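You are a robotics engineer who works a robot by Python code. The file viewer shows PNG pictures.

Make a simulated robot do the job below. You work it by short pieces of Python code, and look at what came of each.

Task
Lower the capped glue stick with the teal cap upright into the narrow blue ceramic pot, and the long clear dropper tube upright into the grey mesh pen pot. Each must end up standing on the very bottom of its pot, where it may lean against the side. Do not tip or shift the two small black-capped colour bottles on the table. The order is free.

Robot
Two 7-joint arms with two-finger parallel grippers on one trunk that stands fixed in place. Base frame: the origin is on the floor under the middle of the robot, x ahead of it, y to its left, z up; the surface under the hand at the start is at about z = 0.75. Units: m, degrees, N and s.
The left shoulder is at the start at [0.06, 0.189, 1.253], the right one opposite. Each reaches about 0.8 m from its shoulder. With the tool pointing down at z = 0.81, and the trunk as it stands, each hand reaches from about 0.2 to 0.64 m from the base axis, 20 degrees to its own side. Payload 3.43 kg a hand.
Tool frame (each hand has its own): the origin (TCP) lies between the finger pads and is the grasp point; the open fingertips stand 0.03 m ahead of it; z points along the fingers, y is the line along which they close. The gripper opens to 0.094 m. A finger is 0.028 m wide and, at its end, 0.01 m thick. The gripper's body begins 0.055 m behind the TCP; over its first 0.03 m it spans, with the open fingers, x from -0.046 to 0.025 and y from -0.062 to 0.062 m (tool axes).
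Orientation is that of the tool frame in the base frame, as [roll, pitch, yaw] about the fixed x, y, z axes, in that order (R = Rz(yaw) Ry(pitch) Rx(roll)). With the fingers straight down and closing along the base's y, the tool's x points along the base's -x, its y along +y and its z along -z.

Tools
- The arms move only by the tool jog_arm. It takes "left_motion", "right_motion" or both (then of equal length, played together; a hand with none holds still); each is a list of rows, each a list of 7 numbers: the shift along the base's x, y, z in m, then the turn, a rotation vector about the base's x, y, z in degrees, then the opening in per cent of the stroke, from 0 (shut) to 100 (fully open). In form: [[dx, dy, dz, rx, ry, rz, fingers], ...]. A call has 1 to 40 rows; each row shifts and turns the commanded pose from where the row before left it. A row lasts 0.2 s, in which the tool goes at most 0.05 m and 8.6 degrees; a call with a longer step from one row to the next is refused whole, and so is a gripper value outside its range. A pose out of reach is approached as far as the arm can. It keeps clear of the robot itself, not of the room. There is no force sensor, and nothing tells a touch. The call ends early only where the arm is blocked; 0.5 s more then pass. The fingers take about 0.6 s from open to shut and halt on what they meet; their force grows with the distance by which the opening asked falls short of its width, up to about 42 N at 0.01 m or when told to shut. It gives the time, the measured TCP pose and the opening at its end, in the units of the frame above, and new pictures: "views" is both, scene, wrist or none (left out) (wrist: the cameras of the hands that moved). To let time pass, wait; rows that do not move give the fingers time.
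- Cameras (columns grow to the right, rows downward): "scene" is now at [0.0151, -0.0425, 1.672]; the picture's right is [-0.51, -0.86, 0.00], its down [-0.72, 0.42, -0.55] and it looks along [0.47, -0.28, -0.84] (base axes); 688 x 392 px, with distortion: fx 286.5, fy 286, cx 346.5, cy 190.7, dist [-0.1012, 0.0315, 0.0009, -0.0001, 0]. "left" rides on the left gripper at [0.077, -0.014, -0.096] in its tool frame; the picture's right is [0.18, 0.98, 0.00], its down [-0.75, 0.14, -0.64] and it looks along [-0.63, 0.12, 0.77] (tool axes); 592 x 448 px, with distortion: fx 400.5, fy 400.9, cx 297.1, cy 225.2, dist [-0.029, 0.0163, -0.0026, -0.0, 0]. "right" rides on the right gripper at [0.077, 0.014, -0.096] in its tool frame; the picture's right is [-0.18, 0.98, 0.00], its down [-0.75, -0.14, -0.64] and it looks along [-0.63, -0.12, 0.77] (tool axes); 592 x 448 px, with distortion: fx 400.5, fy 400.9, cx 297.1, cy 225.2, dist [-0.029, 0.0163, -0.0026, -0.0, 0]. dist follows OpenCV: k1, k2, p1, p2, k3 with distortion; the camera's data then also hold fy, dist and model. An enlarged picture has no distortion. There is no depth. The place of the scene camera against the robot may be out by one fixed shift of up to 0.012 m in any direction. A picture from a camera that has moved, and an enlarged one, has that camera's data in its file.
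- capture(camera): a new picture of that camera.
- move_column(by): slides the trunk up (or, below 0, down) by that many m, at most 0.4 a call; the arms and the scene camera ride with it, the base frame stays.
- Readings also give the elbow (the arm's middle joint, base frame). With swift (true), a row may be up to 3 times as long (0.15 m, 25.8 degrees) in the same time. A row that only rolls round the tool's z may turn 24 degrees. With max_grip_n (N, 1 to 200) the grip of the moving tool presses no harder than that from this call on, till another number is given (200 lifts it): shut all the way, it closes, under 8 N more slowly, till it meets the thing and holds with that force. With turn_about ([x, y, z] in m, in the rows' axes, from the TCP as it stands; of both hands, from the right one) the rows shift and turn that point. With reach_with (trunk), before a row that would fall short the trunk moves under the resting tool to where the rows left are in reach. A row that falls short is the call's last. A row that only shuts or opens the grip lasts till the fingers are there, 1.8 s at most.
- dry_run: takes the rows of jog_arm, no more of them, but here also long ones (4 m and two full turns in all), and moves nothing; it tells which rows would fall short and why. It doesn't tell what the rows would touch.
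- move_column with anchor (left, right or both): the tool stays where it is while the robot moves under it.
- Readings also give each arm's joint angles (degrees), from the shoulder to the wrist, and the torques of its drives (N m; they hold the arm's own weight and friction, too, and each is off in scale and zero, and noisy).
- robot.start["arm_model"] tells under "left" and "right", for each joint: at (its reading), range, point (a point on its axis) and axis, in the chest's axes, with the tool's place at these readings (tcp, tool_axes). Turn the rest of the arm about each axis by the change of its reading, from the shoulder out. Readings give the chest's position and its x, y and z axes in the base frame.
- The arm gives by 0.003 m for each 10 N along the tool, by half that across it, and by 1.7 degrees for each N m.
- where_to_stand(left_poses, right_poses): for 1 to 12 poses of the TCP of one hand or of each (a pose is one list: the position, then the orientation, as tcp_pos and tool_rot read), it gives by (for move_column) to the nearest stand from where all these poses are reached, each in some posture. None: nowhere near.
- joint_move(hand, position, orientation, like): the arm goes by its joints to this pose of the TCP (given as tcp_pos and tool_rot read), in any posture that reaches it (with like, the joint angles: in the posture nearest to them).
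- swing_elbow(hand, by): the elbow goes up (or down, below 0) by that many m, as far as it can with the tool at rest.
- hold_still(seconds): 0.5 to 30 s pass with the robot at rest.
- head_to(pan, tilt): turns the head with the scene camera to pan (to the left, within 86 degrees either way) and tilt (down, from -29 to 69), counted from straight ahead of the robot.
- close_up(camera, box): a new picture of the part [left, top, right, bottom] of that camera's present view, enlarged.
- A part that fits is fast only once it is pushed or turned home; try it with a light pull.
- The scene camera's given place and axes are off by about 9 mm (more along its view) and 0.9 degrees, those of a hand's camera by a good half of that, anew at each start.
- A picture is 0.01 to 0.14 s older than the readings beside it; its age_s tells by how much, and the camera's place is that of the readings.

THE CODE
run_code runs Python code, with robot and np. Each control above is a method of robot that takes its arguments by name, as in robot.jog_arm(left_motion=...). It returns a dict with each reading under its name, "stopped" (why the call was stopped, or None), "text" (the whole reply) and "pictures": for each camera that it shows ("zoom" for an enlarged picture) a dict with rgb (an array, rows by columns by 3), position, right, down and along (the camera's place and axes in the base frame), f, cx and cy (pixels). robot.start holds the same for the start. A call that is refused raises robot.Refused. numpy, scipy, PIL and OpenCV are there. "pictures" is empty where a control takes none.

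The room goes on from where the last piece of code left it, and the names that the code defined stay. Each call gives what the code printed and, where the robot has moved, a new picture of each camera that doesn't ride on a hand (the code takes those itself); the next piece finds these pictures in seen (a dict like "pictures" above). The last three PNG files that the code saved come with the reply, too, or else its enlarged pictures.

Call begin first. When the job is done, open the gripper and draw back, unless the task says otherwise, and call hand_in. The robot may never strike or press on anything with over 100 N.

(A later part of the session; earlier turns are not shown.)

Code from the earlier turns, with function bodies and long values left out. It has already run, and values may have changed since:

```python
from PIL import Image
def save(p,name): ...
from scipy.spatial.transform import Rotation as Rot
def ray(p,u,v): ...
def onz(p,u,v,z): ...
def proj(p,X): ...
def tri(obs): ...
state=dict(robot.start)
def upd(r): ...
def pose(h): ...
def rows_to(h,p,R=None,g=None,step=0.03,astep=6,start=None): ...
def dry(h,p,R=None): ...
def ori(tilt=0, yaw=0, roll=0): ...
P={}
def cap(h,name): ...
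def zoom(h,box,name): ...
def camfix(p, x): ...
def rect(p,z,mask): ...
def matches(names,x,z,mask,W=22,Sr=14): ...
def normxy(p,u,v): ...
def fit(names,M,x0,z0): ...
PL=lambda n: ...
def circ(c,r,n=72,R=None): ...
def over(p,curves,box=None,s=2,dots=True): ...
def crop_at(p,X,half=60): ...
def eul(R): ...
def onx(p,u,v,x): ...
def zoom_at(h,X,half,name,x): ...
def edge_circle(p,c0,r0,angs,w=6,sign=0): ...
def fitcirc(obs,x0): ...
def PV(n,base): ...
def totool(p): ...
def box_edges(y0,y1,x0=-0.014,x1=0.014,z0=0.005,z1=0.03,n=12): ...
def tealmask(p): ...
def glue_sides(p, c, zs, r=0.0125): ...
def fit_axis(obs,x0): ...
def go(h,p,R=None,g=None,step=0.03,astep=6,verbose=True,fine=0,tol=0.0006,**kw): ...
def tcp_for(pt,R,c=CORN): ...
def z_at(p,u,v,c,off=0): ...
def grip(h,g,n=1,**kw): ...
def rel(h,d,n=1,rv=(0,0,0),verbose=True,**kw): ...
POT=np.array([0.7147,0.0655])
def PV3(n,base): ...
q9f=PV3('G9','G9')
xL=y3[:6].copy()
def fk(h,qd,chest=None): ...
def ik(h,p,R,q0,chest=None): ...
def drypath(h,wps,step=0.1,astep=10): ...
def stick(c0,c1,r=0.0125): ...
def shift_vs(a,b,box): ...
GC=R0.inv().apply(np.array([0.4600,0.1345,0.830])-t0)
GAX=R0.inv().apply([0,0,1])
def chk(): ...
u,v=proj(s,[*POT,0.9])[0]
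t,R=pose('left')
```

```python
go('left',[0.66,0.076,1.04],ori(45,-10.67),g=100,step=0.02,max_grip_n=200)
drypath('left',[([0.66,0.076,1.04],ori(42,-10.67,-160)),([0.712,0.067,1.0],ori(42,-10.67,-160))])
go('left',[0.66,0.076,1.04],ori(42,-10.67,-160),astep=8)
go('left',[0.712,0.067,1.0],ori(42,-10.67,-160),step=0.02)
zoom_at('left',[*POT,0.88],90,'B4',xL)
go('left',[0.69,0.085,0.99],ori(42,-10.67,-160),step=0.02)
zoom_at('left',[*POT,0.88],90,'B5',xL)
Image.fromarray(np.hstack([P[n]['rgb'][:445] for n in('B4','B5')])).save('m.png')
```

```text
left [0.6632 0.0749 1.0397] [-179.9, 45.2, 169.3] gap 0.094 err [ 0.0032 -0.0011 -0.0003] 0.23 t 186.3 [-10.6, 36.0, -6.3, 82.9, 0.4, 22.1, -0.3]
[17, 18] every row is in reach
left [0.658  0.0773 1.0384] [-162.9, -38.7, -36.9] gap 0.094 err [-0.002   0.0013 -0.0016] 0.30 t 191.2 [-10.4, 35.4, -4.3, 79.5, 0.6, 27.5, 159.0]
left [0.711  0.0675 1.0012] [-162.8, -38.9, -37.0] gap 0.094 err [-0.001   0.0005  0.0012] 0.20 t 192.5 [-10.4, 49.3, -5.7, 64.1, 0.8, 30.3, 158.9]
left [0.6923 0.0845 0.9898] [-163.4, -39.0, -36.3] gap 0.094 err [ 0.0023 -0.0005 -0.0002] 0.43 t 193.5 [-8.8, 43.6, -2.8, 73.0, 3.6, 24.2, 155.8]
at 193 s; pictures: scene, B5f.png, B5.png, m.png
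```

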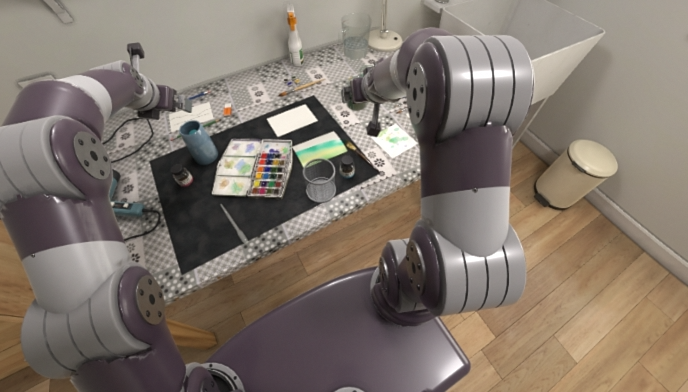

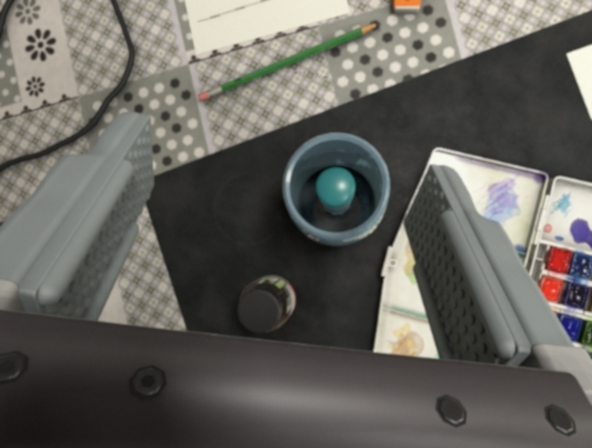

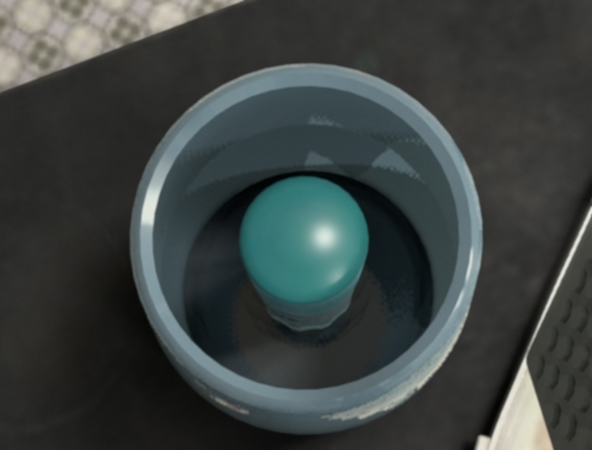

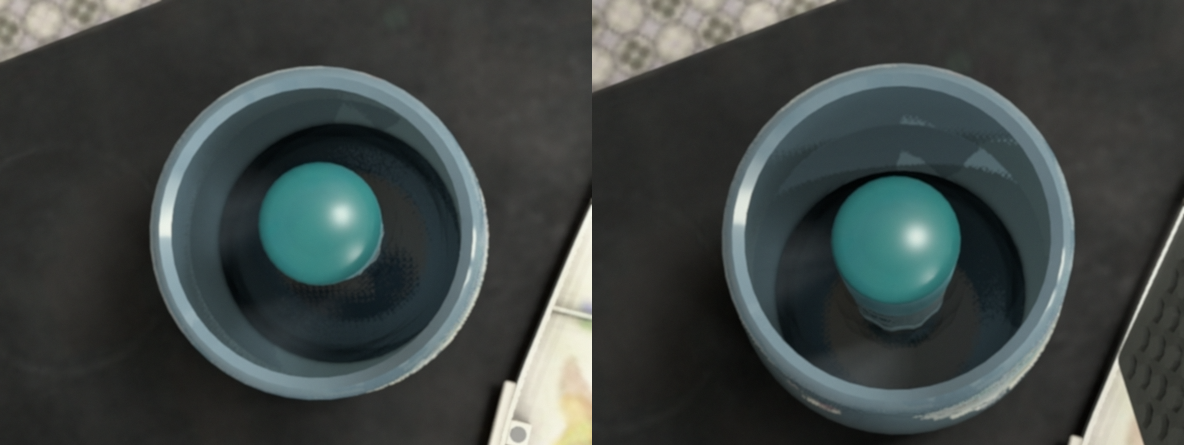

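```python
X,e=tri([(PL('B4'),320,224),(PL('B5'),304,240)]); print('cap centre',X,e)
for n,dpx in(('B4',123),('B5',128)): print(PL(n)['position'][2]-0.0245*P[n]['f']/dpx)
go('left',[0.58,0.09,1.04],ori(42,-10.67,-160),step=0.025)
r=upd(robot.move_column(by=0.10)); print(state['chest position'],pose('left')[0],pose('right')[0])
go('right',[0.44,-0.46,1.10],ori(45,-35))
go('left',[0.56,0.095,1.06],ori(30,-10.67,-80),astep=8)
go('left',[0.45,0.05,1.02],ori(0,-20,0),astep=8)
go('left',[0.40,-0.10,1.0],ori(-10,-50,0))
cap('left','M1');
```

```text
cap centre [0.7159 0.0633 0.8456] [np.float64(0.0006772223353879419), np.float64(0.0006772223353879983)]
0.8609168012225141
0.8616331799119299
left [0.5783 0.0902 1.0409] [-162.6, -38.8, -36.8] gap 0.094 err [-0.0017  0.0002  0.0009] 0.31 t 195.2 [-10.9, 18.3, 1.6, 99.7, -1.4, 18.3, 161.5]
[-0.0001, -0.0003, 1.1068] [0.5793 0.0917 1.1409] [ 0.4804 -0.3603  1.0817]
right [ 0.4395 -0.4588  1.101 ] [179.7, 44.9, 145.1] gap 0.0938 err [-0.0005  0.0012  0.001 ] 0.39 t 199.2 [35.9, 1.5, 19.7, 110.6, 17.5, 3.3, -18.2]
left [0.5611 0.0924 1.0586] [-150.8, 4.6, -109.7] gap 0.094 err [ 0.0011 -0.0026 -0.0014] 0.65 t 201.9 [-10.6, 22.2, 8.2, 96.8, 1.3, 23.2, 78.7]
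left [0.4486 0.0517 1.0219] [180.0, 0.1, 160.0] gap 0.094 err [-0.0014  0.0017  0.0019] 0.10 t 204.8 [-19.5, 23.2, 9.2, 96.4, -0.1, 50.9, -0.5]
STOP/short None ['left hand out of reach, approached as far as the arm can: row 3 (row 3: joint 6 at its end (1 is at the shoulder); short by 0.009 m and 2.0 degrees)']
left [ 0.4258 -0.014   1.0085] [179.6, -4.3, 146.8] gap 0.094 err [0.0258 0.086  0.0085] 17.69 t 206.3 [-29.4, 29.5, 6.7, 93.1, -0.9, 54.8, -3.2]
at 206 s; pictures: scene, M1.png
```

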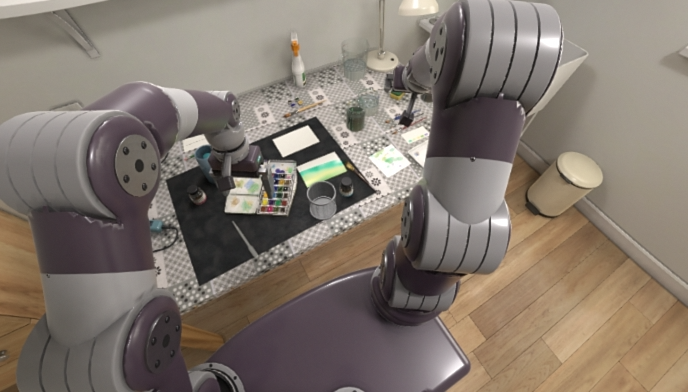

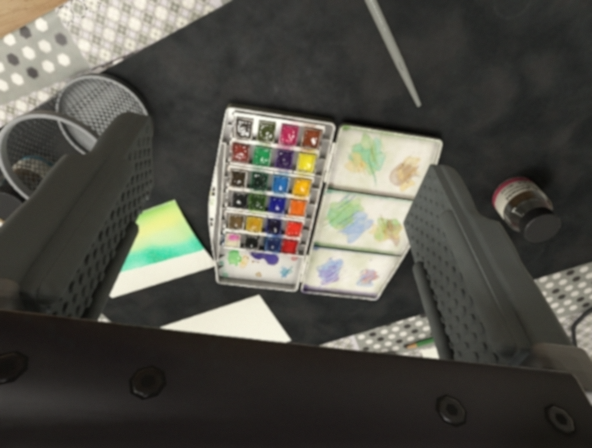

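```python
MP=np.array([0.42,-0.19])
go('left',[0.39,-0.11,0.98],ori(0,-70,0))
zoom_at('left',[*MP,0.81],130,'M2',xL)
go('left',[0.34,-0.16,0.97],ori(0,-20,0))
zoom_at('left',[*MP,0.81],130,'M3',xL)
Image.fromarray(np.hstack([P[n]['rgb'][:440] for n in('M2f','M3f')])).save('m.png'); save(P['M2'],'a.png'); save(P['M3'],'b.png')
```

```text
left [ 0.3892 -0.1099  0.9796] [-180.0, -0.3, 110.0] gap 0.094 err [-0.0008  0.0001 -0.0004] 0.30 t 208.1 [-42.2, 33.2, 8.5, 90.4, -0.1, 48.0, -27.6]
left [ 0.3393 -0.1621  0.9725] [179.8, 0.2, 160.1] gap 0.094 err [-0.0007 -0.0021  0.0025] 0.30 t 210.4 [-51.5, 34.2, 9.4, 89.2, -0.3, 47.1, 31.7]
at 210 s; pictures: scene, m.png, a.png, b.png
```

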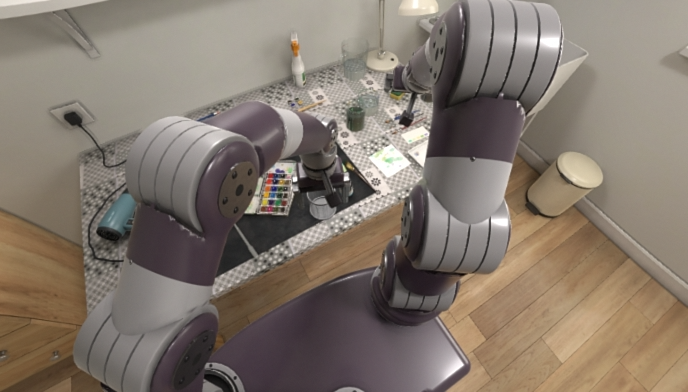

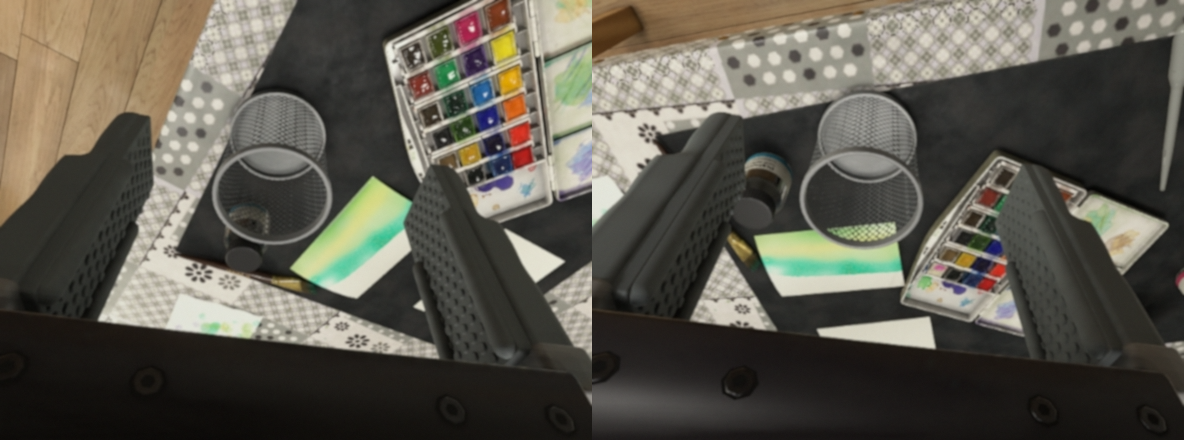

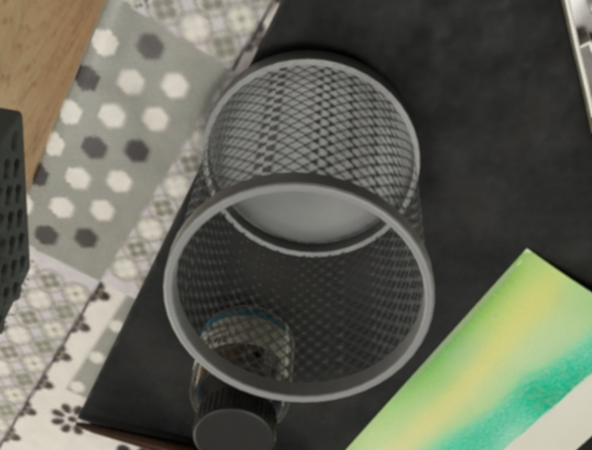

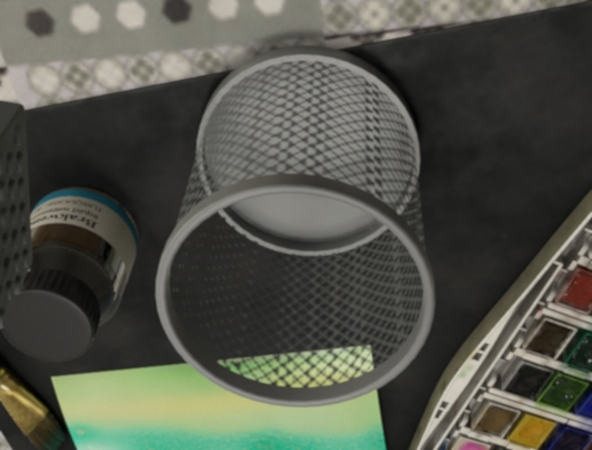

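```python
rimM=[(PL('M2'),[(169,290),(430,295),(300,187),(298,397),(200,215),(400,222),(205,363),(392,366)]),(PL('M3'),[(161,292),(431,295),(297,188),(295,401),(195,218),(398,220),(200,367),(390,368)])]
print('rim',fitcirc(rimM,[0.42,-0.19,0.85,0.04]))
baseM=[(PL('M2'),[(207,160),(417,160),(312,63),(312,251),(240,88),(385,90)]),(PL('M3'),[(201,155),(417,155),(310,58),(310,251),(235,85),(385,86)])]
print('base',fitcirc(baseM,[0.42,-0.19,0.76,0.04]))
print('bottle2 cap',tri([(PL('M2'),235,432),(PL('M3'),47,326)]))
m,_=fitcirc(rimM,[0.42,-0.19,0.85,0.04])
Image.fromarray(np.hstack([over(PL(n),[circ(m[:3],m[3],48),circ([*m[:2],0.755],m[3],48)],None,1)[:440] for n in('M2','M3')])).save('m.png')
```

```text
rim (array([ 0.4221, -0.1889,  0.8505,  0.0397]), np.float64(0.00035137598117611357))
base (array([ 0.4224, -0.1882,  0.7645,  0.0395]), np.float64(0.0004311103400804345))
bottle2 cap (array([ 0.442 , -0.2838,  0.8155]), [np.float64(0.000160627995067367), np.float64(0.00016062799506718842)])
at 210 s; pictures: m.png
```

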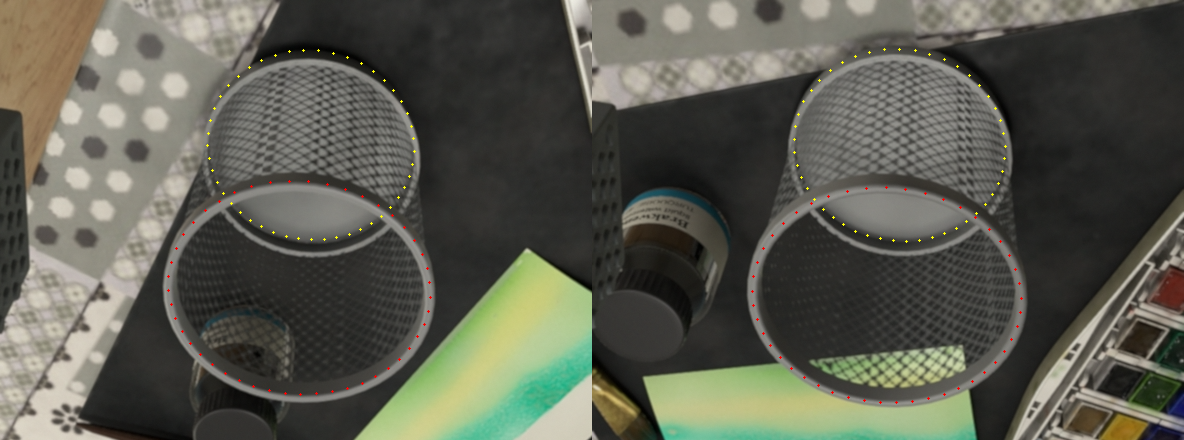

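```python
MP=np.array([0.4222,-0.1887])
Rd=ori(0,10.3); dd=np.array([np.cos(np.radians(10.3)),np.sin(np.radians(10.3)),0])
D0=np.array([0.369,0.0482,0.761]); DG=D0+0.020*dd
go('left',[0.385,0.03,0.97],Rd,g=40)
go('left',[DG[0],DG[1],0.82],Rd,step=0.02)
cap('left','D2'); zoom('left',[150,20,450,300],'D2z')
Image.fromarray(over(PL('D2z'),[np.linspace(D0,[0.5198,0.0756,0.758],31),circ(DG,0.0065,16,Rot.from_euler('yz',[90,10.3],degrees=True))],None,2)).save('m.png')
```

```text
left [0.3855 0.0327 0.9655] [-179.8, 0.1, -169.7] gap 0.0383 err [ 0.0005  0.0027 -0.0045] 0.22 t 212.4 [-25.4, 19.0, 16.6, 108.7, 0.2, 35.4, 35.5]
left [0.3883 0.0494 0.8215] [179.9, 0.0, -169.7] gap 0.0383 err [-0.0004 -0.0024  0.0015] 0.10 t 214.5 [-22.8, 36.8, 26.6, 101.9, 0.2, 14.7, 32.9]
at 215 s; pictures: scene, D2.png, D2z.png, m.png
```

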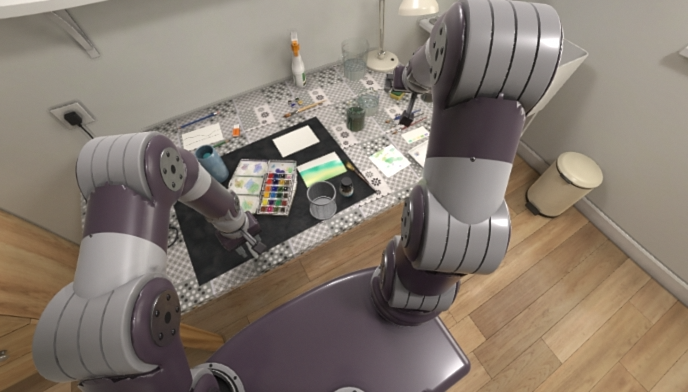

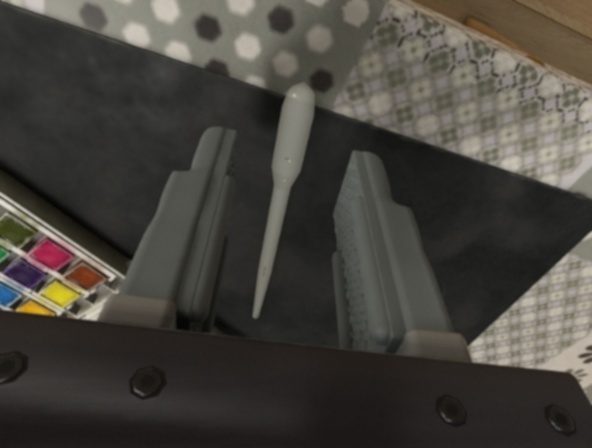

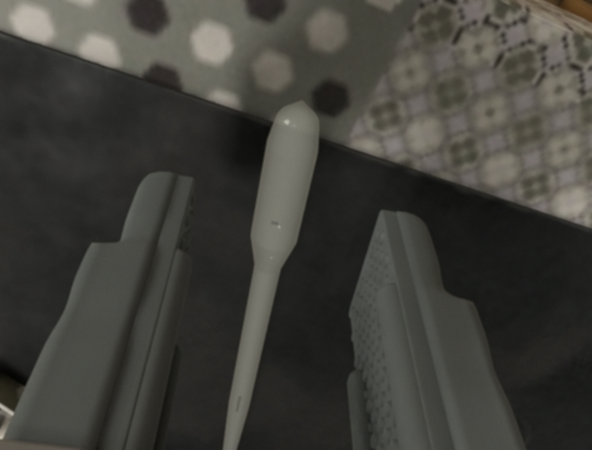

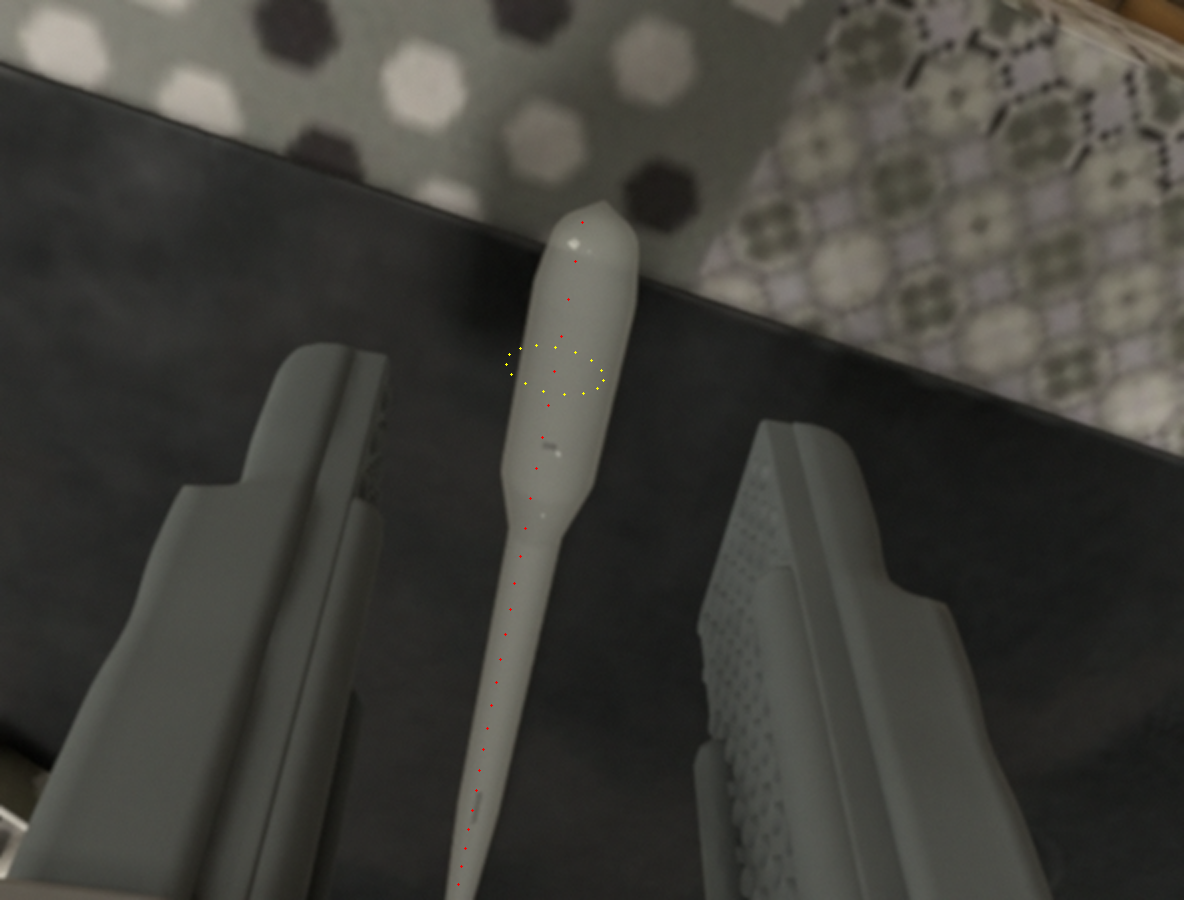

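```python
q=PL('D2z'); a=onz(q,294,140,0.761); b=onz(q,275,240,0.761); c=onz(PL('D2'),255,318,0.759); print(a,b,c,np.degrees(np.arctan2(*(c-a)[1::-1])), 'apex',onz(q,302,100,0.761))
print('tip',tri([(PL('D2'),255,318),(PL('M1'),419,105),(PL('M3f'),571,190),(q9f,203,297)]))
DG=a+dd*((D0+0.020*dd-a)@dd); print(DG)
go('left',[DG[0],DG[1],0.792],Rd,step=0.007)
e=np.array([DG[0],DG[1],0.7875])-pose('left')[0]; e[:2]*=0.6
rel('left',e,2); print(state['left_joint torques'])
zoom('left',[170,60,420,249],'a');
```

```text
[0.3757 0.0516 0.761 ] [0.4049 0.057  0.761 ] [0.516  0.0755 0.759 ] 9.677672018467698 apex [0.3656 0.0498 0.761 ]
tip (array([0.5183, 0.0751, 0.7591]), [np.float64(0.001616240192240762), np.float64(0.0014164170389773098), np.float64(0.0017094308521759635), np.float64(0.0005907051213562244)])
[0.3883 0.0539 0.761 ]
left [0.3872 0.0549 0.7922] [-180.0, 0.0, -169.7] gap 0.0383 err [-0.0011  0.001   0.0002] 0.00 t 215.9 [-22.2, 41.1, 28.0, 99.4, 0.2, 11.5, 32.2]
left [0.3876, 0.0553, 0.7878] [179.9, 0.0, -169.7] gap 0.0383 [-22.2, 41.9, 28.1, 98.8, 0.2, 11.3, 32.2]
[0.8, -11.62, -7.34, -2.46, 0.07, 0.05, 0.03]
at 217 s; pictures: scene, a.png
```

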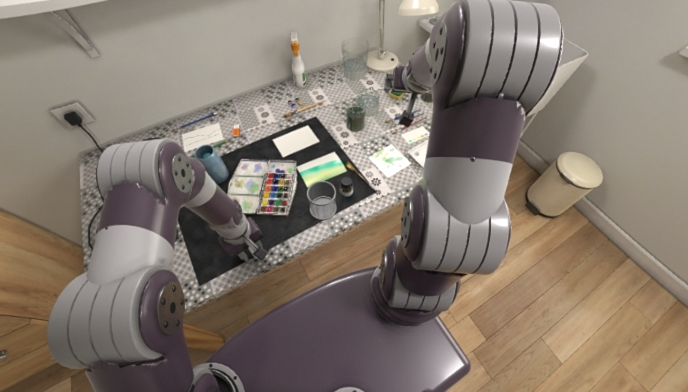

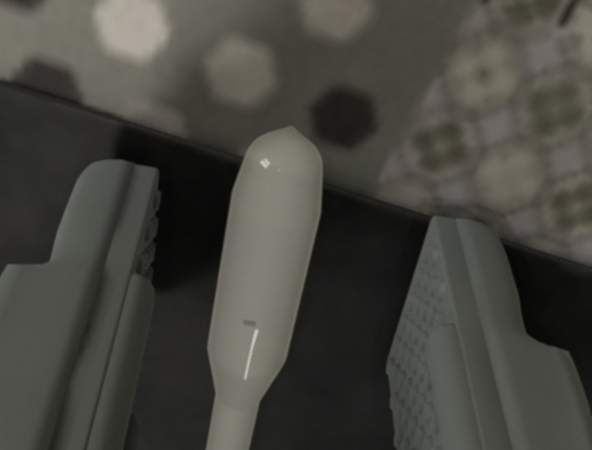

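```python
rel('left',[0.0003,-0.0019,-0.001],1); print(state['left_joint torques'])
tq0=np.array(state['left_joint torques'])
for k in range(5):
    rel('left',[0,0,-0.001],1,verbose=False); tq=np.array(state['left_joint torques']); print(state['left_tcp_pos'],tq)
    if (tq-tq0)[1:3].sum()>1.8: break
zoom('left',[170,60,420,249],'a');
```

```text
left [0.389, 0.0528, 0.7863] [179.9, -0.1, -169.7] gap 0.0383 [-22.4, 42.2, 28.1, 98.4, 0.2, 11.3, 32.4]
[0.37, -11.9, -6.91, -2.44, 0.05, -0.06, 0.0]
[0.3896, 0.0525, 0.7846] [  0.63 -11.75  -7.11  -2.58   0.08   0.     0.06]
[0.3889, 0.052, 0.7856] [  0.45 -11.77  -7.16  -2.02   0.05  -0.02   0.  ]
[0.3885, 0.0516, 0.7837] [  0.55 -12.06  -7.12  -2.23   0.04   0.01   0.03]
[0.3886, 0.0517, 0.7827] [  0.51 -11.79  -7.07  -2.34   0.02  -0.01   0.07]
[0.3889, 0.0528, 0.7816] [  1.02 -11.79  -6.88  -2.74   0.09   0.    -0.03]
at 220 s; pictures: scene, a.png
```

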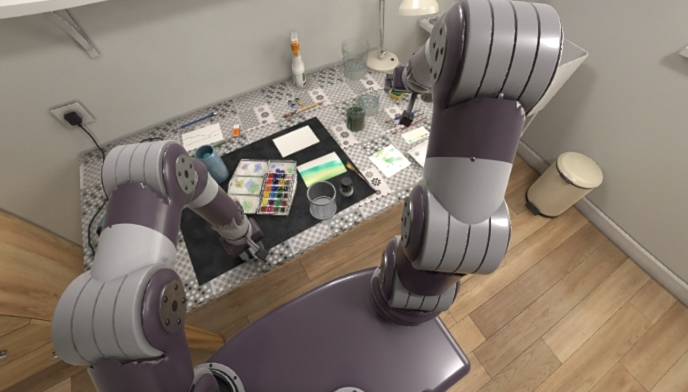

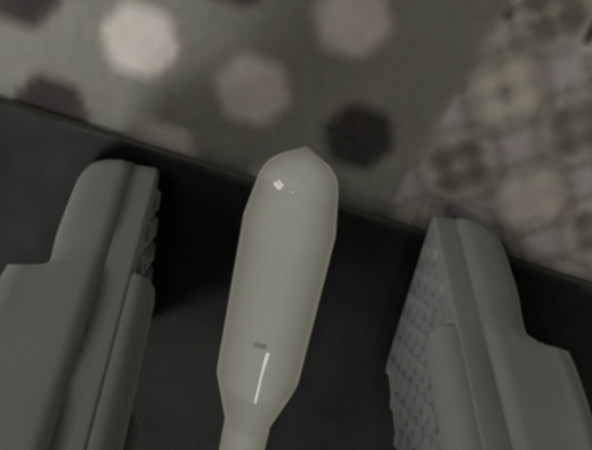

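```python
for k in range(4):
    rel('left',[0,0,-0.001],1,verbose=False); tq=np.array(state['left_joint torques']); print(state['left_tcp_pos'],state['left_tool_rot'],tq)
    if (tq-tq0)[1:3].sum()>1.2: break
zoom('left',[170,60,420,249],'a');
```

```text
[0.3892, 0.0524, 0.7815] [-180.0, -0.1, -169.6] [  0.29 -10.8   -6.97  -2.52   0.02  -0.06   0.01]
[0.3892, 0.0524, 0.7815] [-180.0, -0.1, -169.6] [ 0.19 -9.67 -5.99 -2.35  0.08 -0.31  0.04]
at 221 s; pictures: scene, a.png
```

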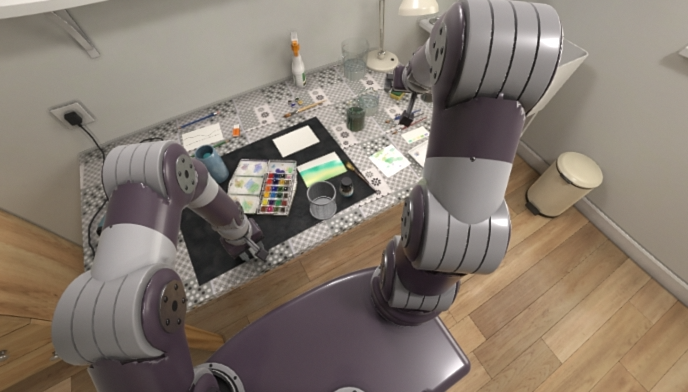

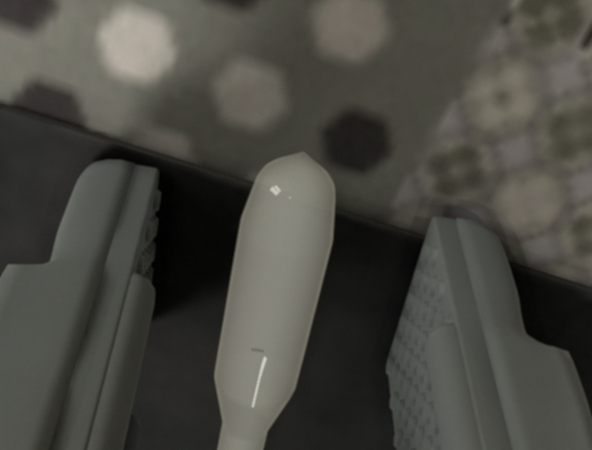

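```python
rel('left',[0,-0.0003,0.0023],1); print(state['left_joint torques'])
grip('left',21,max_grip_n=8); grip('left',0,3,max_grip_n=8)
tcp_grasp=pose('left'); print(tcp_grasp[0])
zoom('left',[170,60,420,330],'Da')
rel('left',[0,0,0.006],2)
zoom('left',[170,60,420,330],'Db')
rows=[]
for k in range(3):
    for d in([0.010,0,0],[0,0.010,0],[0,0,0.008]):
        d=np.array(d); rows+=[[*d,0,0,0,0],[*(-d),0,0,0,0]]
upd(robot.jog_arm(left_motion=[[float(x) for x in r] for r in rows])); print(state['left_finger_gap'],pose('left')[0])
zoom('left',[170,60,420,330],'Dc')
Image.fromarray(np.hstack([P[n]['rgb'] for n in('Da','Db','Dc')])).save('m.png')
```

```text
left [0.3889, 0.0523, 0.7819] [-179.9, -0.1, -169.7] gap 0.0378 [-22.4, 42.8, 28.3, 98.0, 0.2, 10.9, 32.5]
[0.21, -12.03, -7.92, -2.53, 0.06, 0.04, 0.05]
gap 0.0207 None 223.1
gap 0.0122 None 224.9
[0.3893 0.0521 0.7819]
left [0.3895, 0.0521, 0.7877] [-179.9, 0.1, -169.7] gap 0.0122 [-22.6, 41.9, 28.2, 98.6, -0.3, 11.1, 33.2]
0.0122 [0.3887 0.0511 0.7868]
at 230 s; pictures: scene, Db.png, Dc.png, m.png
```

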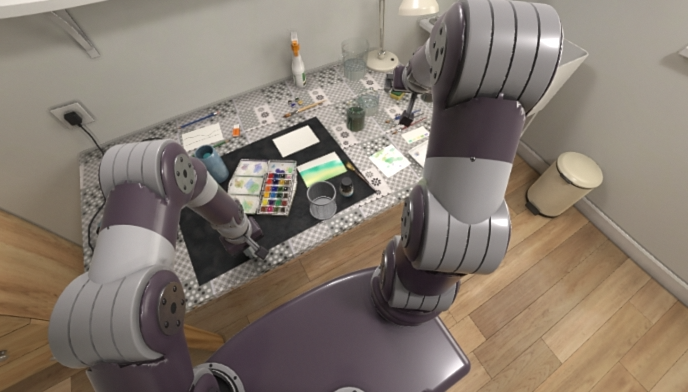

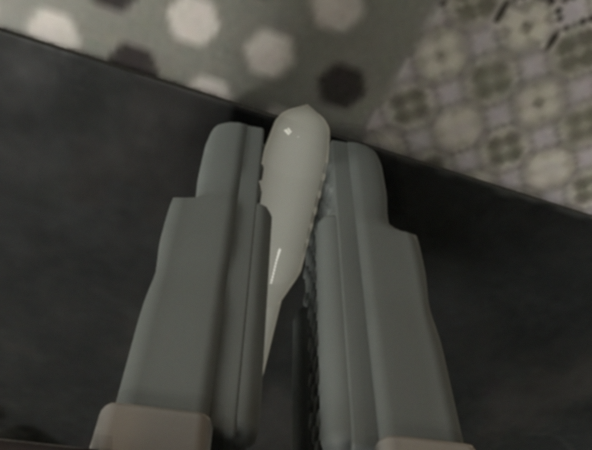

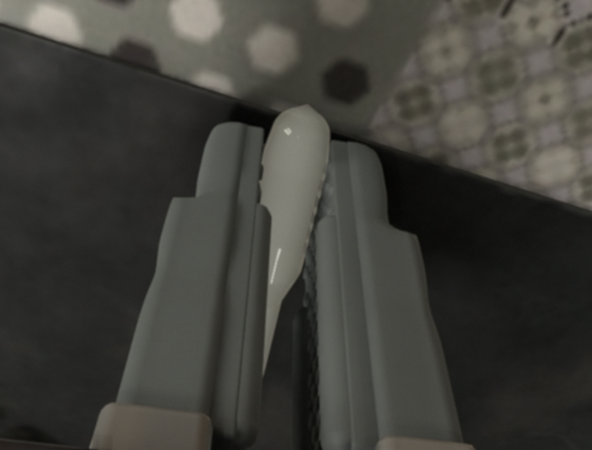

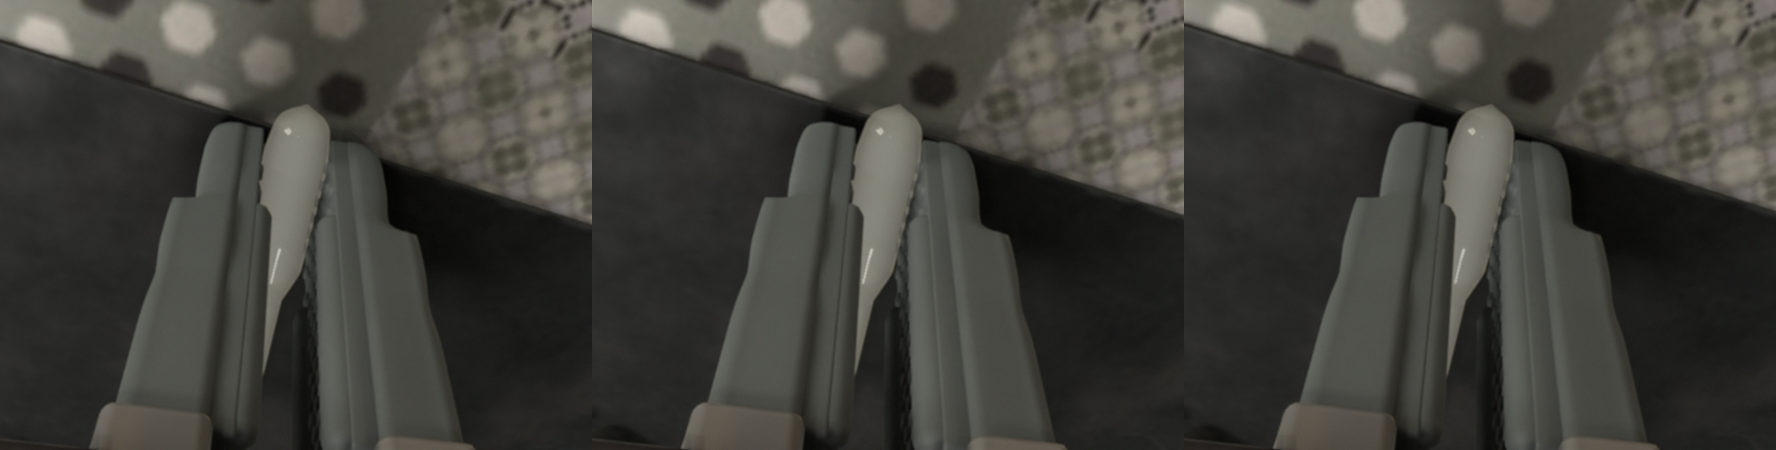

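```python
t0,R0=tcp_grasp
DT=R0.inv().apply(np.array([0.5185,0.0755,0.7575])-t0); DT[1]=0; DB=R0.inv().apply(np.array([0.3893,0.0521,0.7595])-t0); print(DT,DB)
def chkd():
    zoom('left',[170,60,420,330],'c'); s=shift_vs('Dc','c',[262,100,335,200]); print('hold',s,state['left_finger_gap'])
    assert state['left_finger_gap']>0.010
W=np.array([0.45,0.07,0.93]); az=np.degrees(np.arctan2(W[1]-0.189,W[0]-0.0595)); R3=ori(90,-90,180)
go('left',[0.42,0.06,0.83],Rd,step=0.008); chkd()
drypath('left',[([0.45,0.07,0.86],ori(5,az)),(W,ori(55,az)),(W,ori(60,-35,100)),([0.44,0.03,0.95],R3),([0.422,-0.05,1.01],R3),([0.422,-0.167,1.01],R3),([0.422,-0.167,0.885],R3)],astep=11)
go('left',[0.45,0.07,0.86],ori(5,az),step=0.008,astep=3); chkd()
print(dry('left',W,ori(55,az)))
```

```text
[-0.1312  0.      0.0249] [0.0001 0.     0.0224]
left [0.421  0.061  0.8316] [179.6, -0.2, -169.7] gap 0.0122 err [0.001  0.001  0.0016] 0.45 t 231.7 [-19.6, 38.5, 24.3, 96.8, -0.5, 20.7, 30.3]
hold (-0.09, 0.18, 0.955) 0.0122
[3, 8, 19, 29, 31, 33, 35] every row is in reach
left [0.4506 0.0704 0.8591] [-179.6, 5.1, 163.3] gap 0.0122 err [ 0.0006  0.0004 -0.0009] 0.46 t 234.0 [-16.5, 35.0, 23.4, 97.2, 1.7, 19.3, -1.7]
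hold (-0.15, 0.34, 0.94) 0.0122
every row is in reach
at 234 s; pictures: scene, c.png
```

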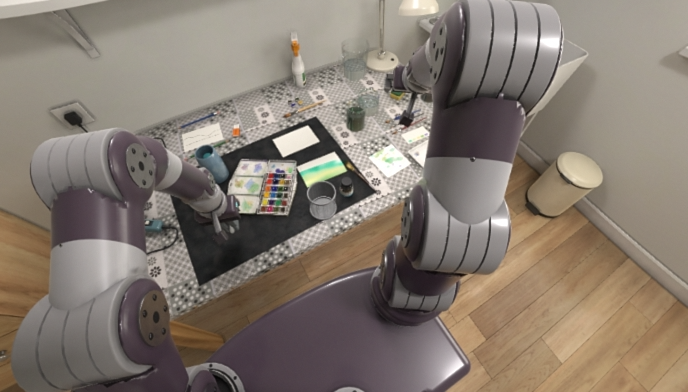

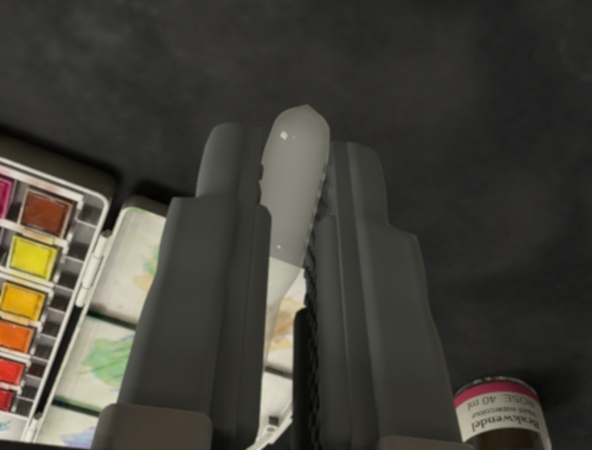

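```python
go('left',W,ori(55,az),step=0.008,astep=3); chkd()
assert state['left_joint angles'][5]<-20
go('left',W,ori(60,-35,100),step=0.008,astep=4); chkd()
print(dry('left',[0.44,0.03,0.95],R3))
go('left',[0.44,0.03,0.95],R3,step=0.008,astep=4); chkd()
cap('left','D3')
t,R=pose('left'); s=cap('scene','S2'); u,v=proj(s,t+R.apply(DT)/2)[0]; zoom('scene',[u-70,v-40,u+70,v+40],'b');
```

```text
left [0.4516 0.0689 0.9304] [-179.9, 54.8, 163.1] gap 0.0122 err [ 0.0016 -0.0011  0.0004] 0.21 t 237.8 [-16.9, -16.0, 78.9, 96.9, -0.2, -34.7, 0.2]
hold (-4.0, 15.0, 0.386) 0.0122
left [0.4479 0.0706 0.9306] [120.1, -9.1, 49.5] gap 0.0122 err [-0.0021  0.0006  0.0006] 0.73 t 243.9 [-3.5, -2.8, 69.2, 101.7, -36.2, -50.4, -92.4]
hold (-8.0, 15.0, 0.435) 0.0122
every row is in reach
left [0.4396 0.0308 0.9499] [92.7, -89.4, -2.7] gap 0.0122 err [-0.0004  0.0008 -0.0001] 0.60 t 249.7 [7.2, 27.9, 74.0, 50.0, -96.3, -93.3, -151.6]
hold (-1.0, 15.0, -0.361) 0.0122
at 250 s; pictures: scene, D3.png, S2.png, b.png
```

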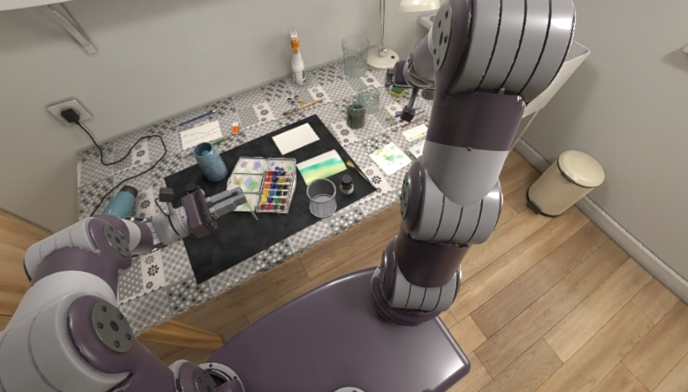

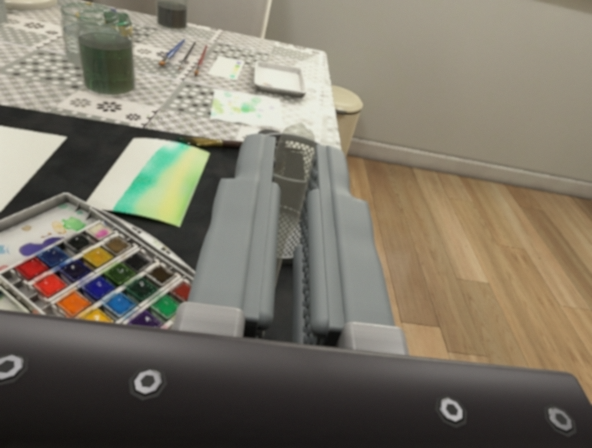

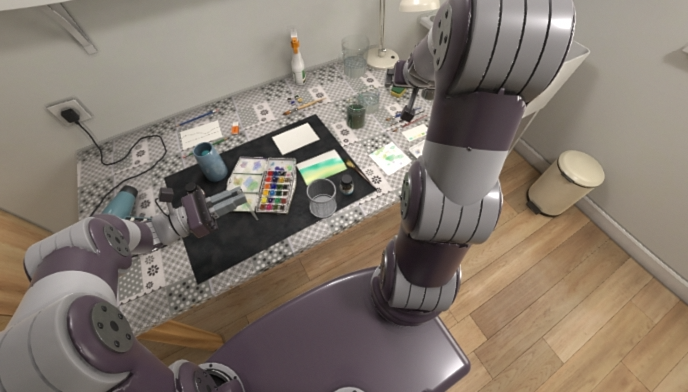

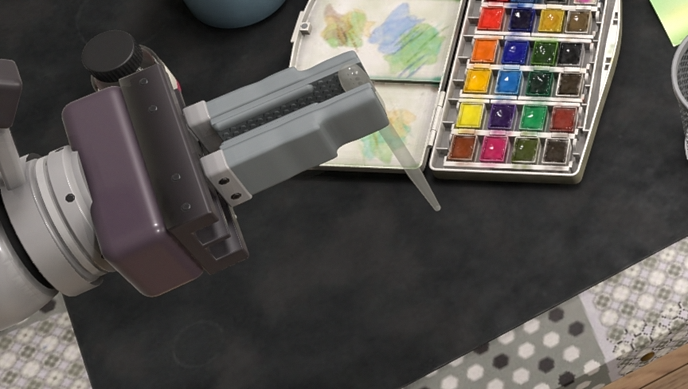

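```python
t,R=pose('left'); DA=np.array([0.0235,0,0.022])
print('pred tip, apex',proj(P['b'],t+R.apply(DT)),proj(P['b'],t+R.apply(DA)),'seen tip (438,209) apex (349,73)')
print(ori(90,-90,165).apply([1,0,0]))
go('left',[0.43,0.0,1.01],R3,step=0.01)
go('left',tcp_for([*MP,0.875],R3,DT),R3,step=0.012)
t,R=pose('left'); print('tip',t+R.apply(DT))
cap('left','D4'); s=cap('scene','S2'); u,v=proj(s,[*MP,0.88])[0]; zoom('scene',[u-70,v-45,u+70,v+40],'b');
```

```text
pred tip, apex [[413.3291 238.0639]] [[317.2126  96.4996]] seen tip (438,209) apex (349,73)
[ 0.2588 -0.      0.9659]
left [ 0.4289 -0.0004  1.0107] [-123.0, -89.5, -147.1] gap 0.0122 err [-0.0011 -0.0004  0.0007] 0.51 t 251.5 [2.6, 13.3, 75.6, 59.0, -92.4, -91.3, -148.3]
left [ 0.42   -0.1654  1.0052] [-5.0, -89.8, 95.3] gap 0.0122 err [-0.0022 -0.0016 -0.001 ] 0.36 t 254.8 [-22.3, 18.5, 73.2, 54.3, -70.9, -77.9, -148.2]
tip [ 0.4202 -0.1907  0.8741]
at 255 s; pictures: scene, D4.png, S2.png, b.png
```

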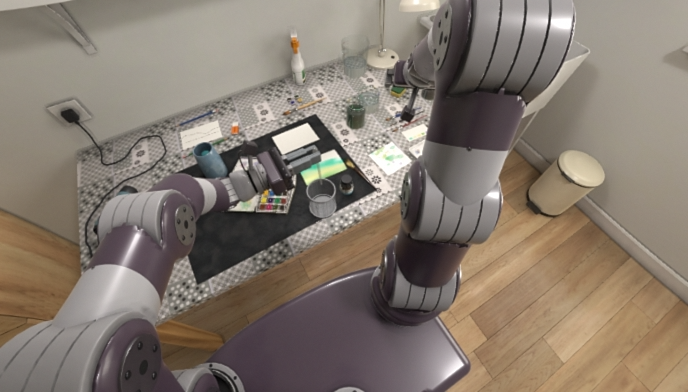

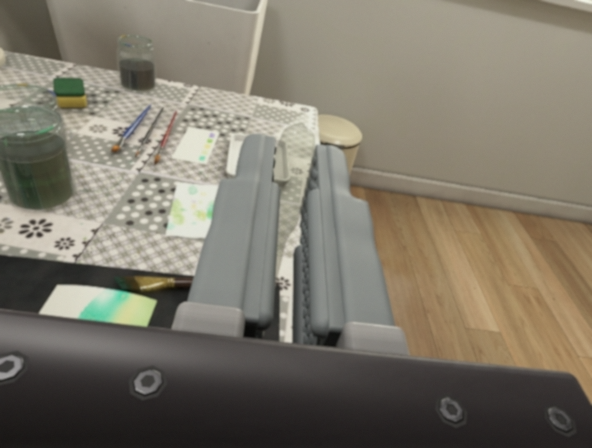

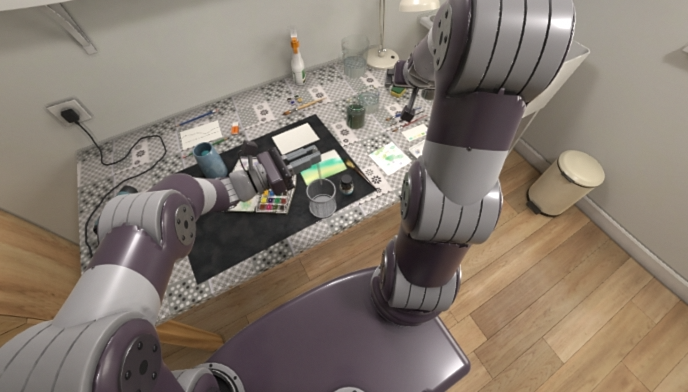

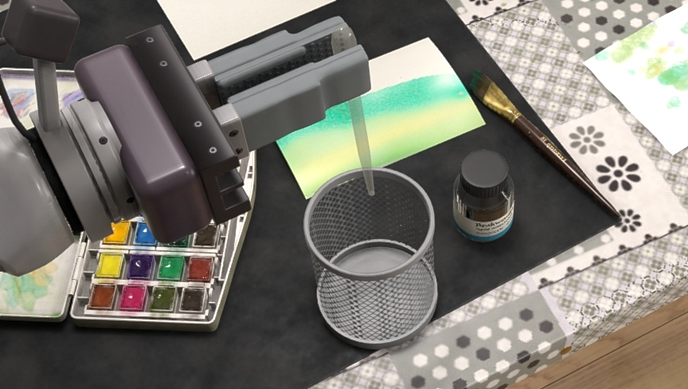

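```python
R4=ori(90,-90,165)
drypath('left',[(tcp_for([*MP,0.80],R3,DT),R3),(tcp_for([MP[0]+0.004,MP[1],0.755],R4,DT),R4)])
go('left',tcp_for([*MP,0.80],R3,DT),R3,step=0.008)
go('left',tcp_for([MP[0]+0.004,MP[1],0.770],R4,DT),R4,step=0.005,astep=2)
t,R=pose('left'); print('tip',t+R.apply(DT),state['left_joint torques'])
cap('left','D5'); s=cap('scene','S2'); u,v=proj(s,[*MP,0.83])[0]; zoom('scene',[u-50,v-38,u+55,v+25],'b');
```

```text
[1, 3] every row is in reach
left [ 0.4234 -0.1618  0.931 ] [91.3, -89.6, -1.2] gap 0.0122 err [ 0.0012  0.002  -0.0002] 0.41 t 257.1 [-21.7, 33.8, 72.1, 45.7, -70.6, -79.9, -153.1]
left [ 0.461  -0.1632  0.8976] [89.3, -75.1, 0.8] gap 0.0122 err [0.0008 0.0006 0.0009] 0.24 t 259.9 [-20.2, 49.8, 61.2, 38.3, -72.3, -80.0, -136.1]
tip [ 0.4273 -0.1885  0.7709] [0.41, -13.63, -8.66, -4.78, 0.73, -1.06, 0.03]
at 260 s; pictures: scene, D5.png, S2.png, b.png
```

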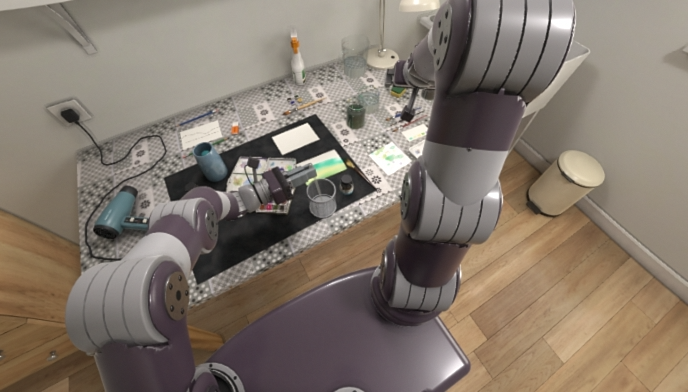

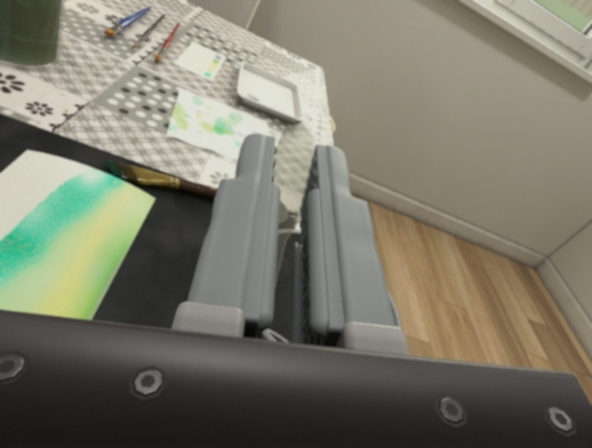

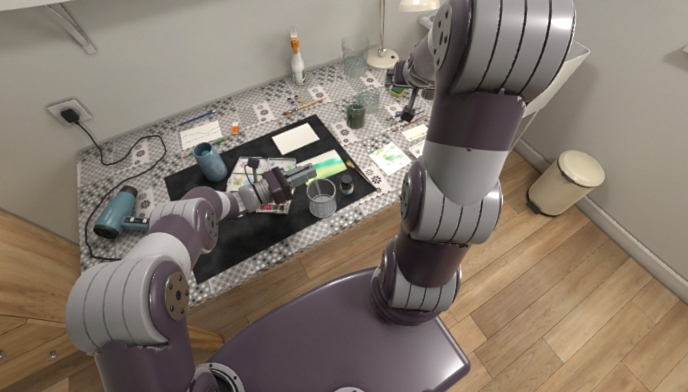

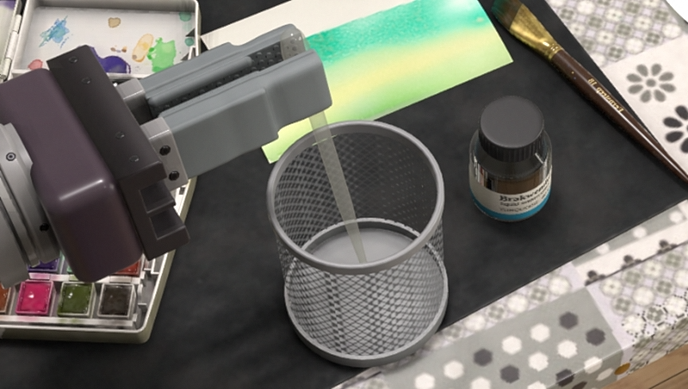

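```python
def tipinfo():
    t,R=pose('left'); print('tip',t+R.apply(DT),state['left_joint torques'],state['left_finger_gap'])
rel('left',[0.001,0,-0.009],3,verbose=False); tipinfo()
tq0=np.array(state['left_joint torques'])
for k in range(9):
    rel('left',[0,0,-0.001],1,verbose=False); tipinfo(); tq=np.array(state['left_joint torques'])
    if abs(tq[5]-tq0[5])>0.3: break
zoom('scene',[u-50,v-38,u+55,v+25],'b'); zoom('left',[170,60,420,330],'a');
```

```text
tip [ 0.4262 -0.1895  0.7616] [0.2, -14.42, -8.35, -4.33, 0.7, -1.16, -0.06] 0.0122
tip [ 0.4274 -0.1888  0.762 ] [0.75, -13.58, -8.29, -4.77, 0.68, -1.13, 0.01] 0.0122
tip [ 0.4267 -0.1893  0.7607] [0.61, -13.63, -8.35, -4.06, 0.64, -1.24, -0.04] 0.0122
tip [ 0.427  -0.1898  0.7599] [-0.1, -14.54, -7.88, -3.98, 0.64, -1.02, -0.05] 0.0122
tip [ 0.4277 -0.1901  0.7584] [0.98, -14.63, -7.95, -4.45, 0.7, -1.13, 0.01] 0.0122
tip [ 0.4276 -0.1901  0.7583] [0.49, -13.9, -8.35, -4.45, 0.65, -1.12, 0.02] 0.0122
tip [ 0.4271 -0.1898  0.7568] [0.46, -14.02, -8.01, -4.42, 0.68, -1.05, -0.02] 0.0122
tip [ 0.4293 -0.1895  0.7574] [0.36, -14.17, -7.24, -4.14, 0.59, -0.83, -0.06] 0.0122
at 265 s; pictures: scene, b.png, a.png
```

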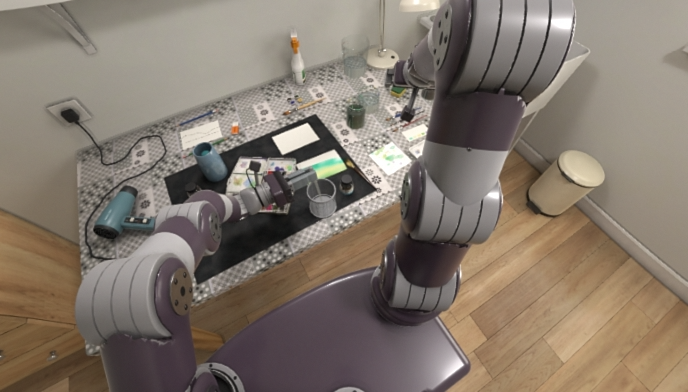

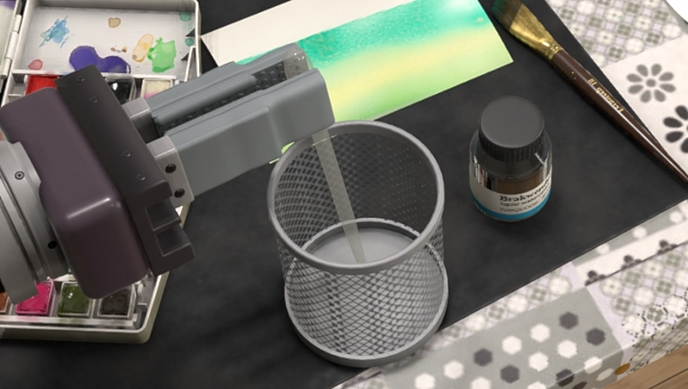

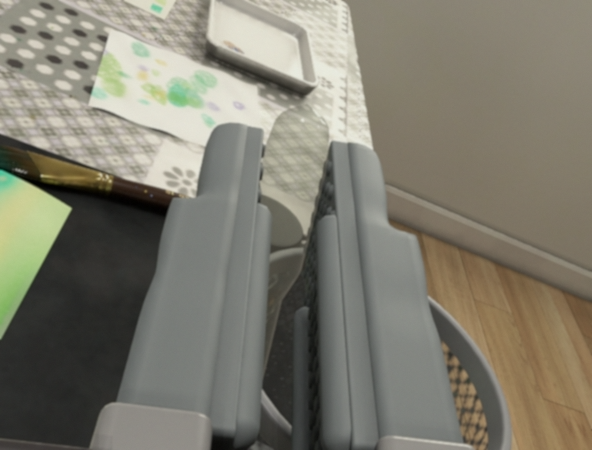

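```python
grip('left',21,3); upd(robot.hold_still(seconds=1))
zoom('scene',[u-50,v-38,u+55,v+25],'a')
grip('left',36,3); upd(robot.hold_still(seconds=1.5)); tipinfo()
zoom('scene',[u-50,v-38,u+55,v+25],'b'); zoom('left',[130,60,460,330],'c');
```

```text
gap 0.02 None 265.6
gap 0.0343 None 267.6
tip [ 0.4267 -0.1898  0.7552] [0.97, -14.14, -7.93, -4.39, 0.61, -1.09, 0.0] 0.0343
at 269 s; pictures: scene, a.png, b.png, c.png
```

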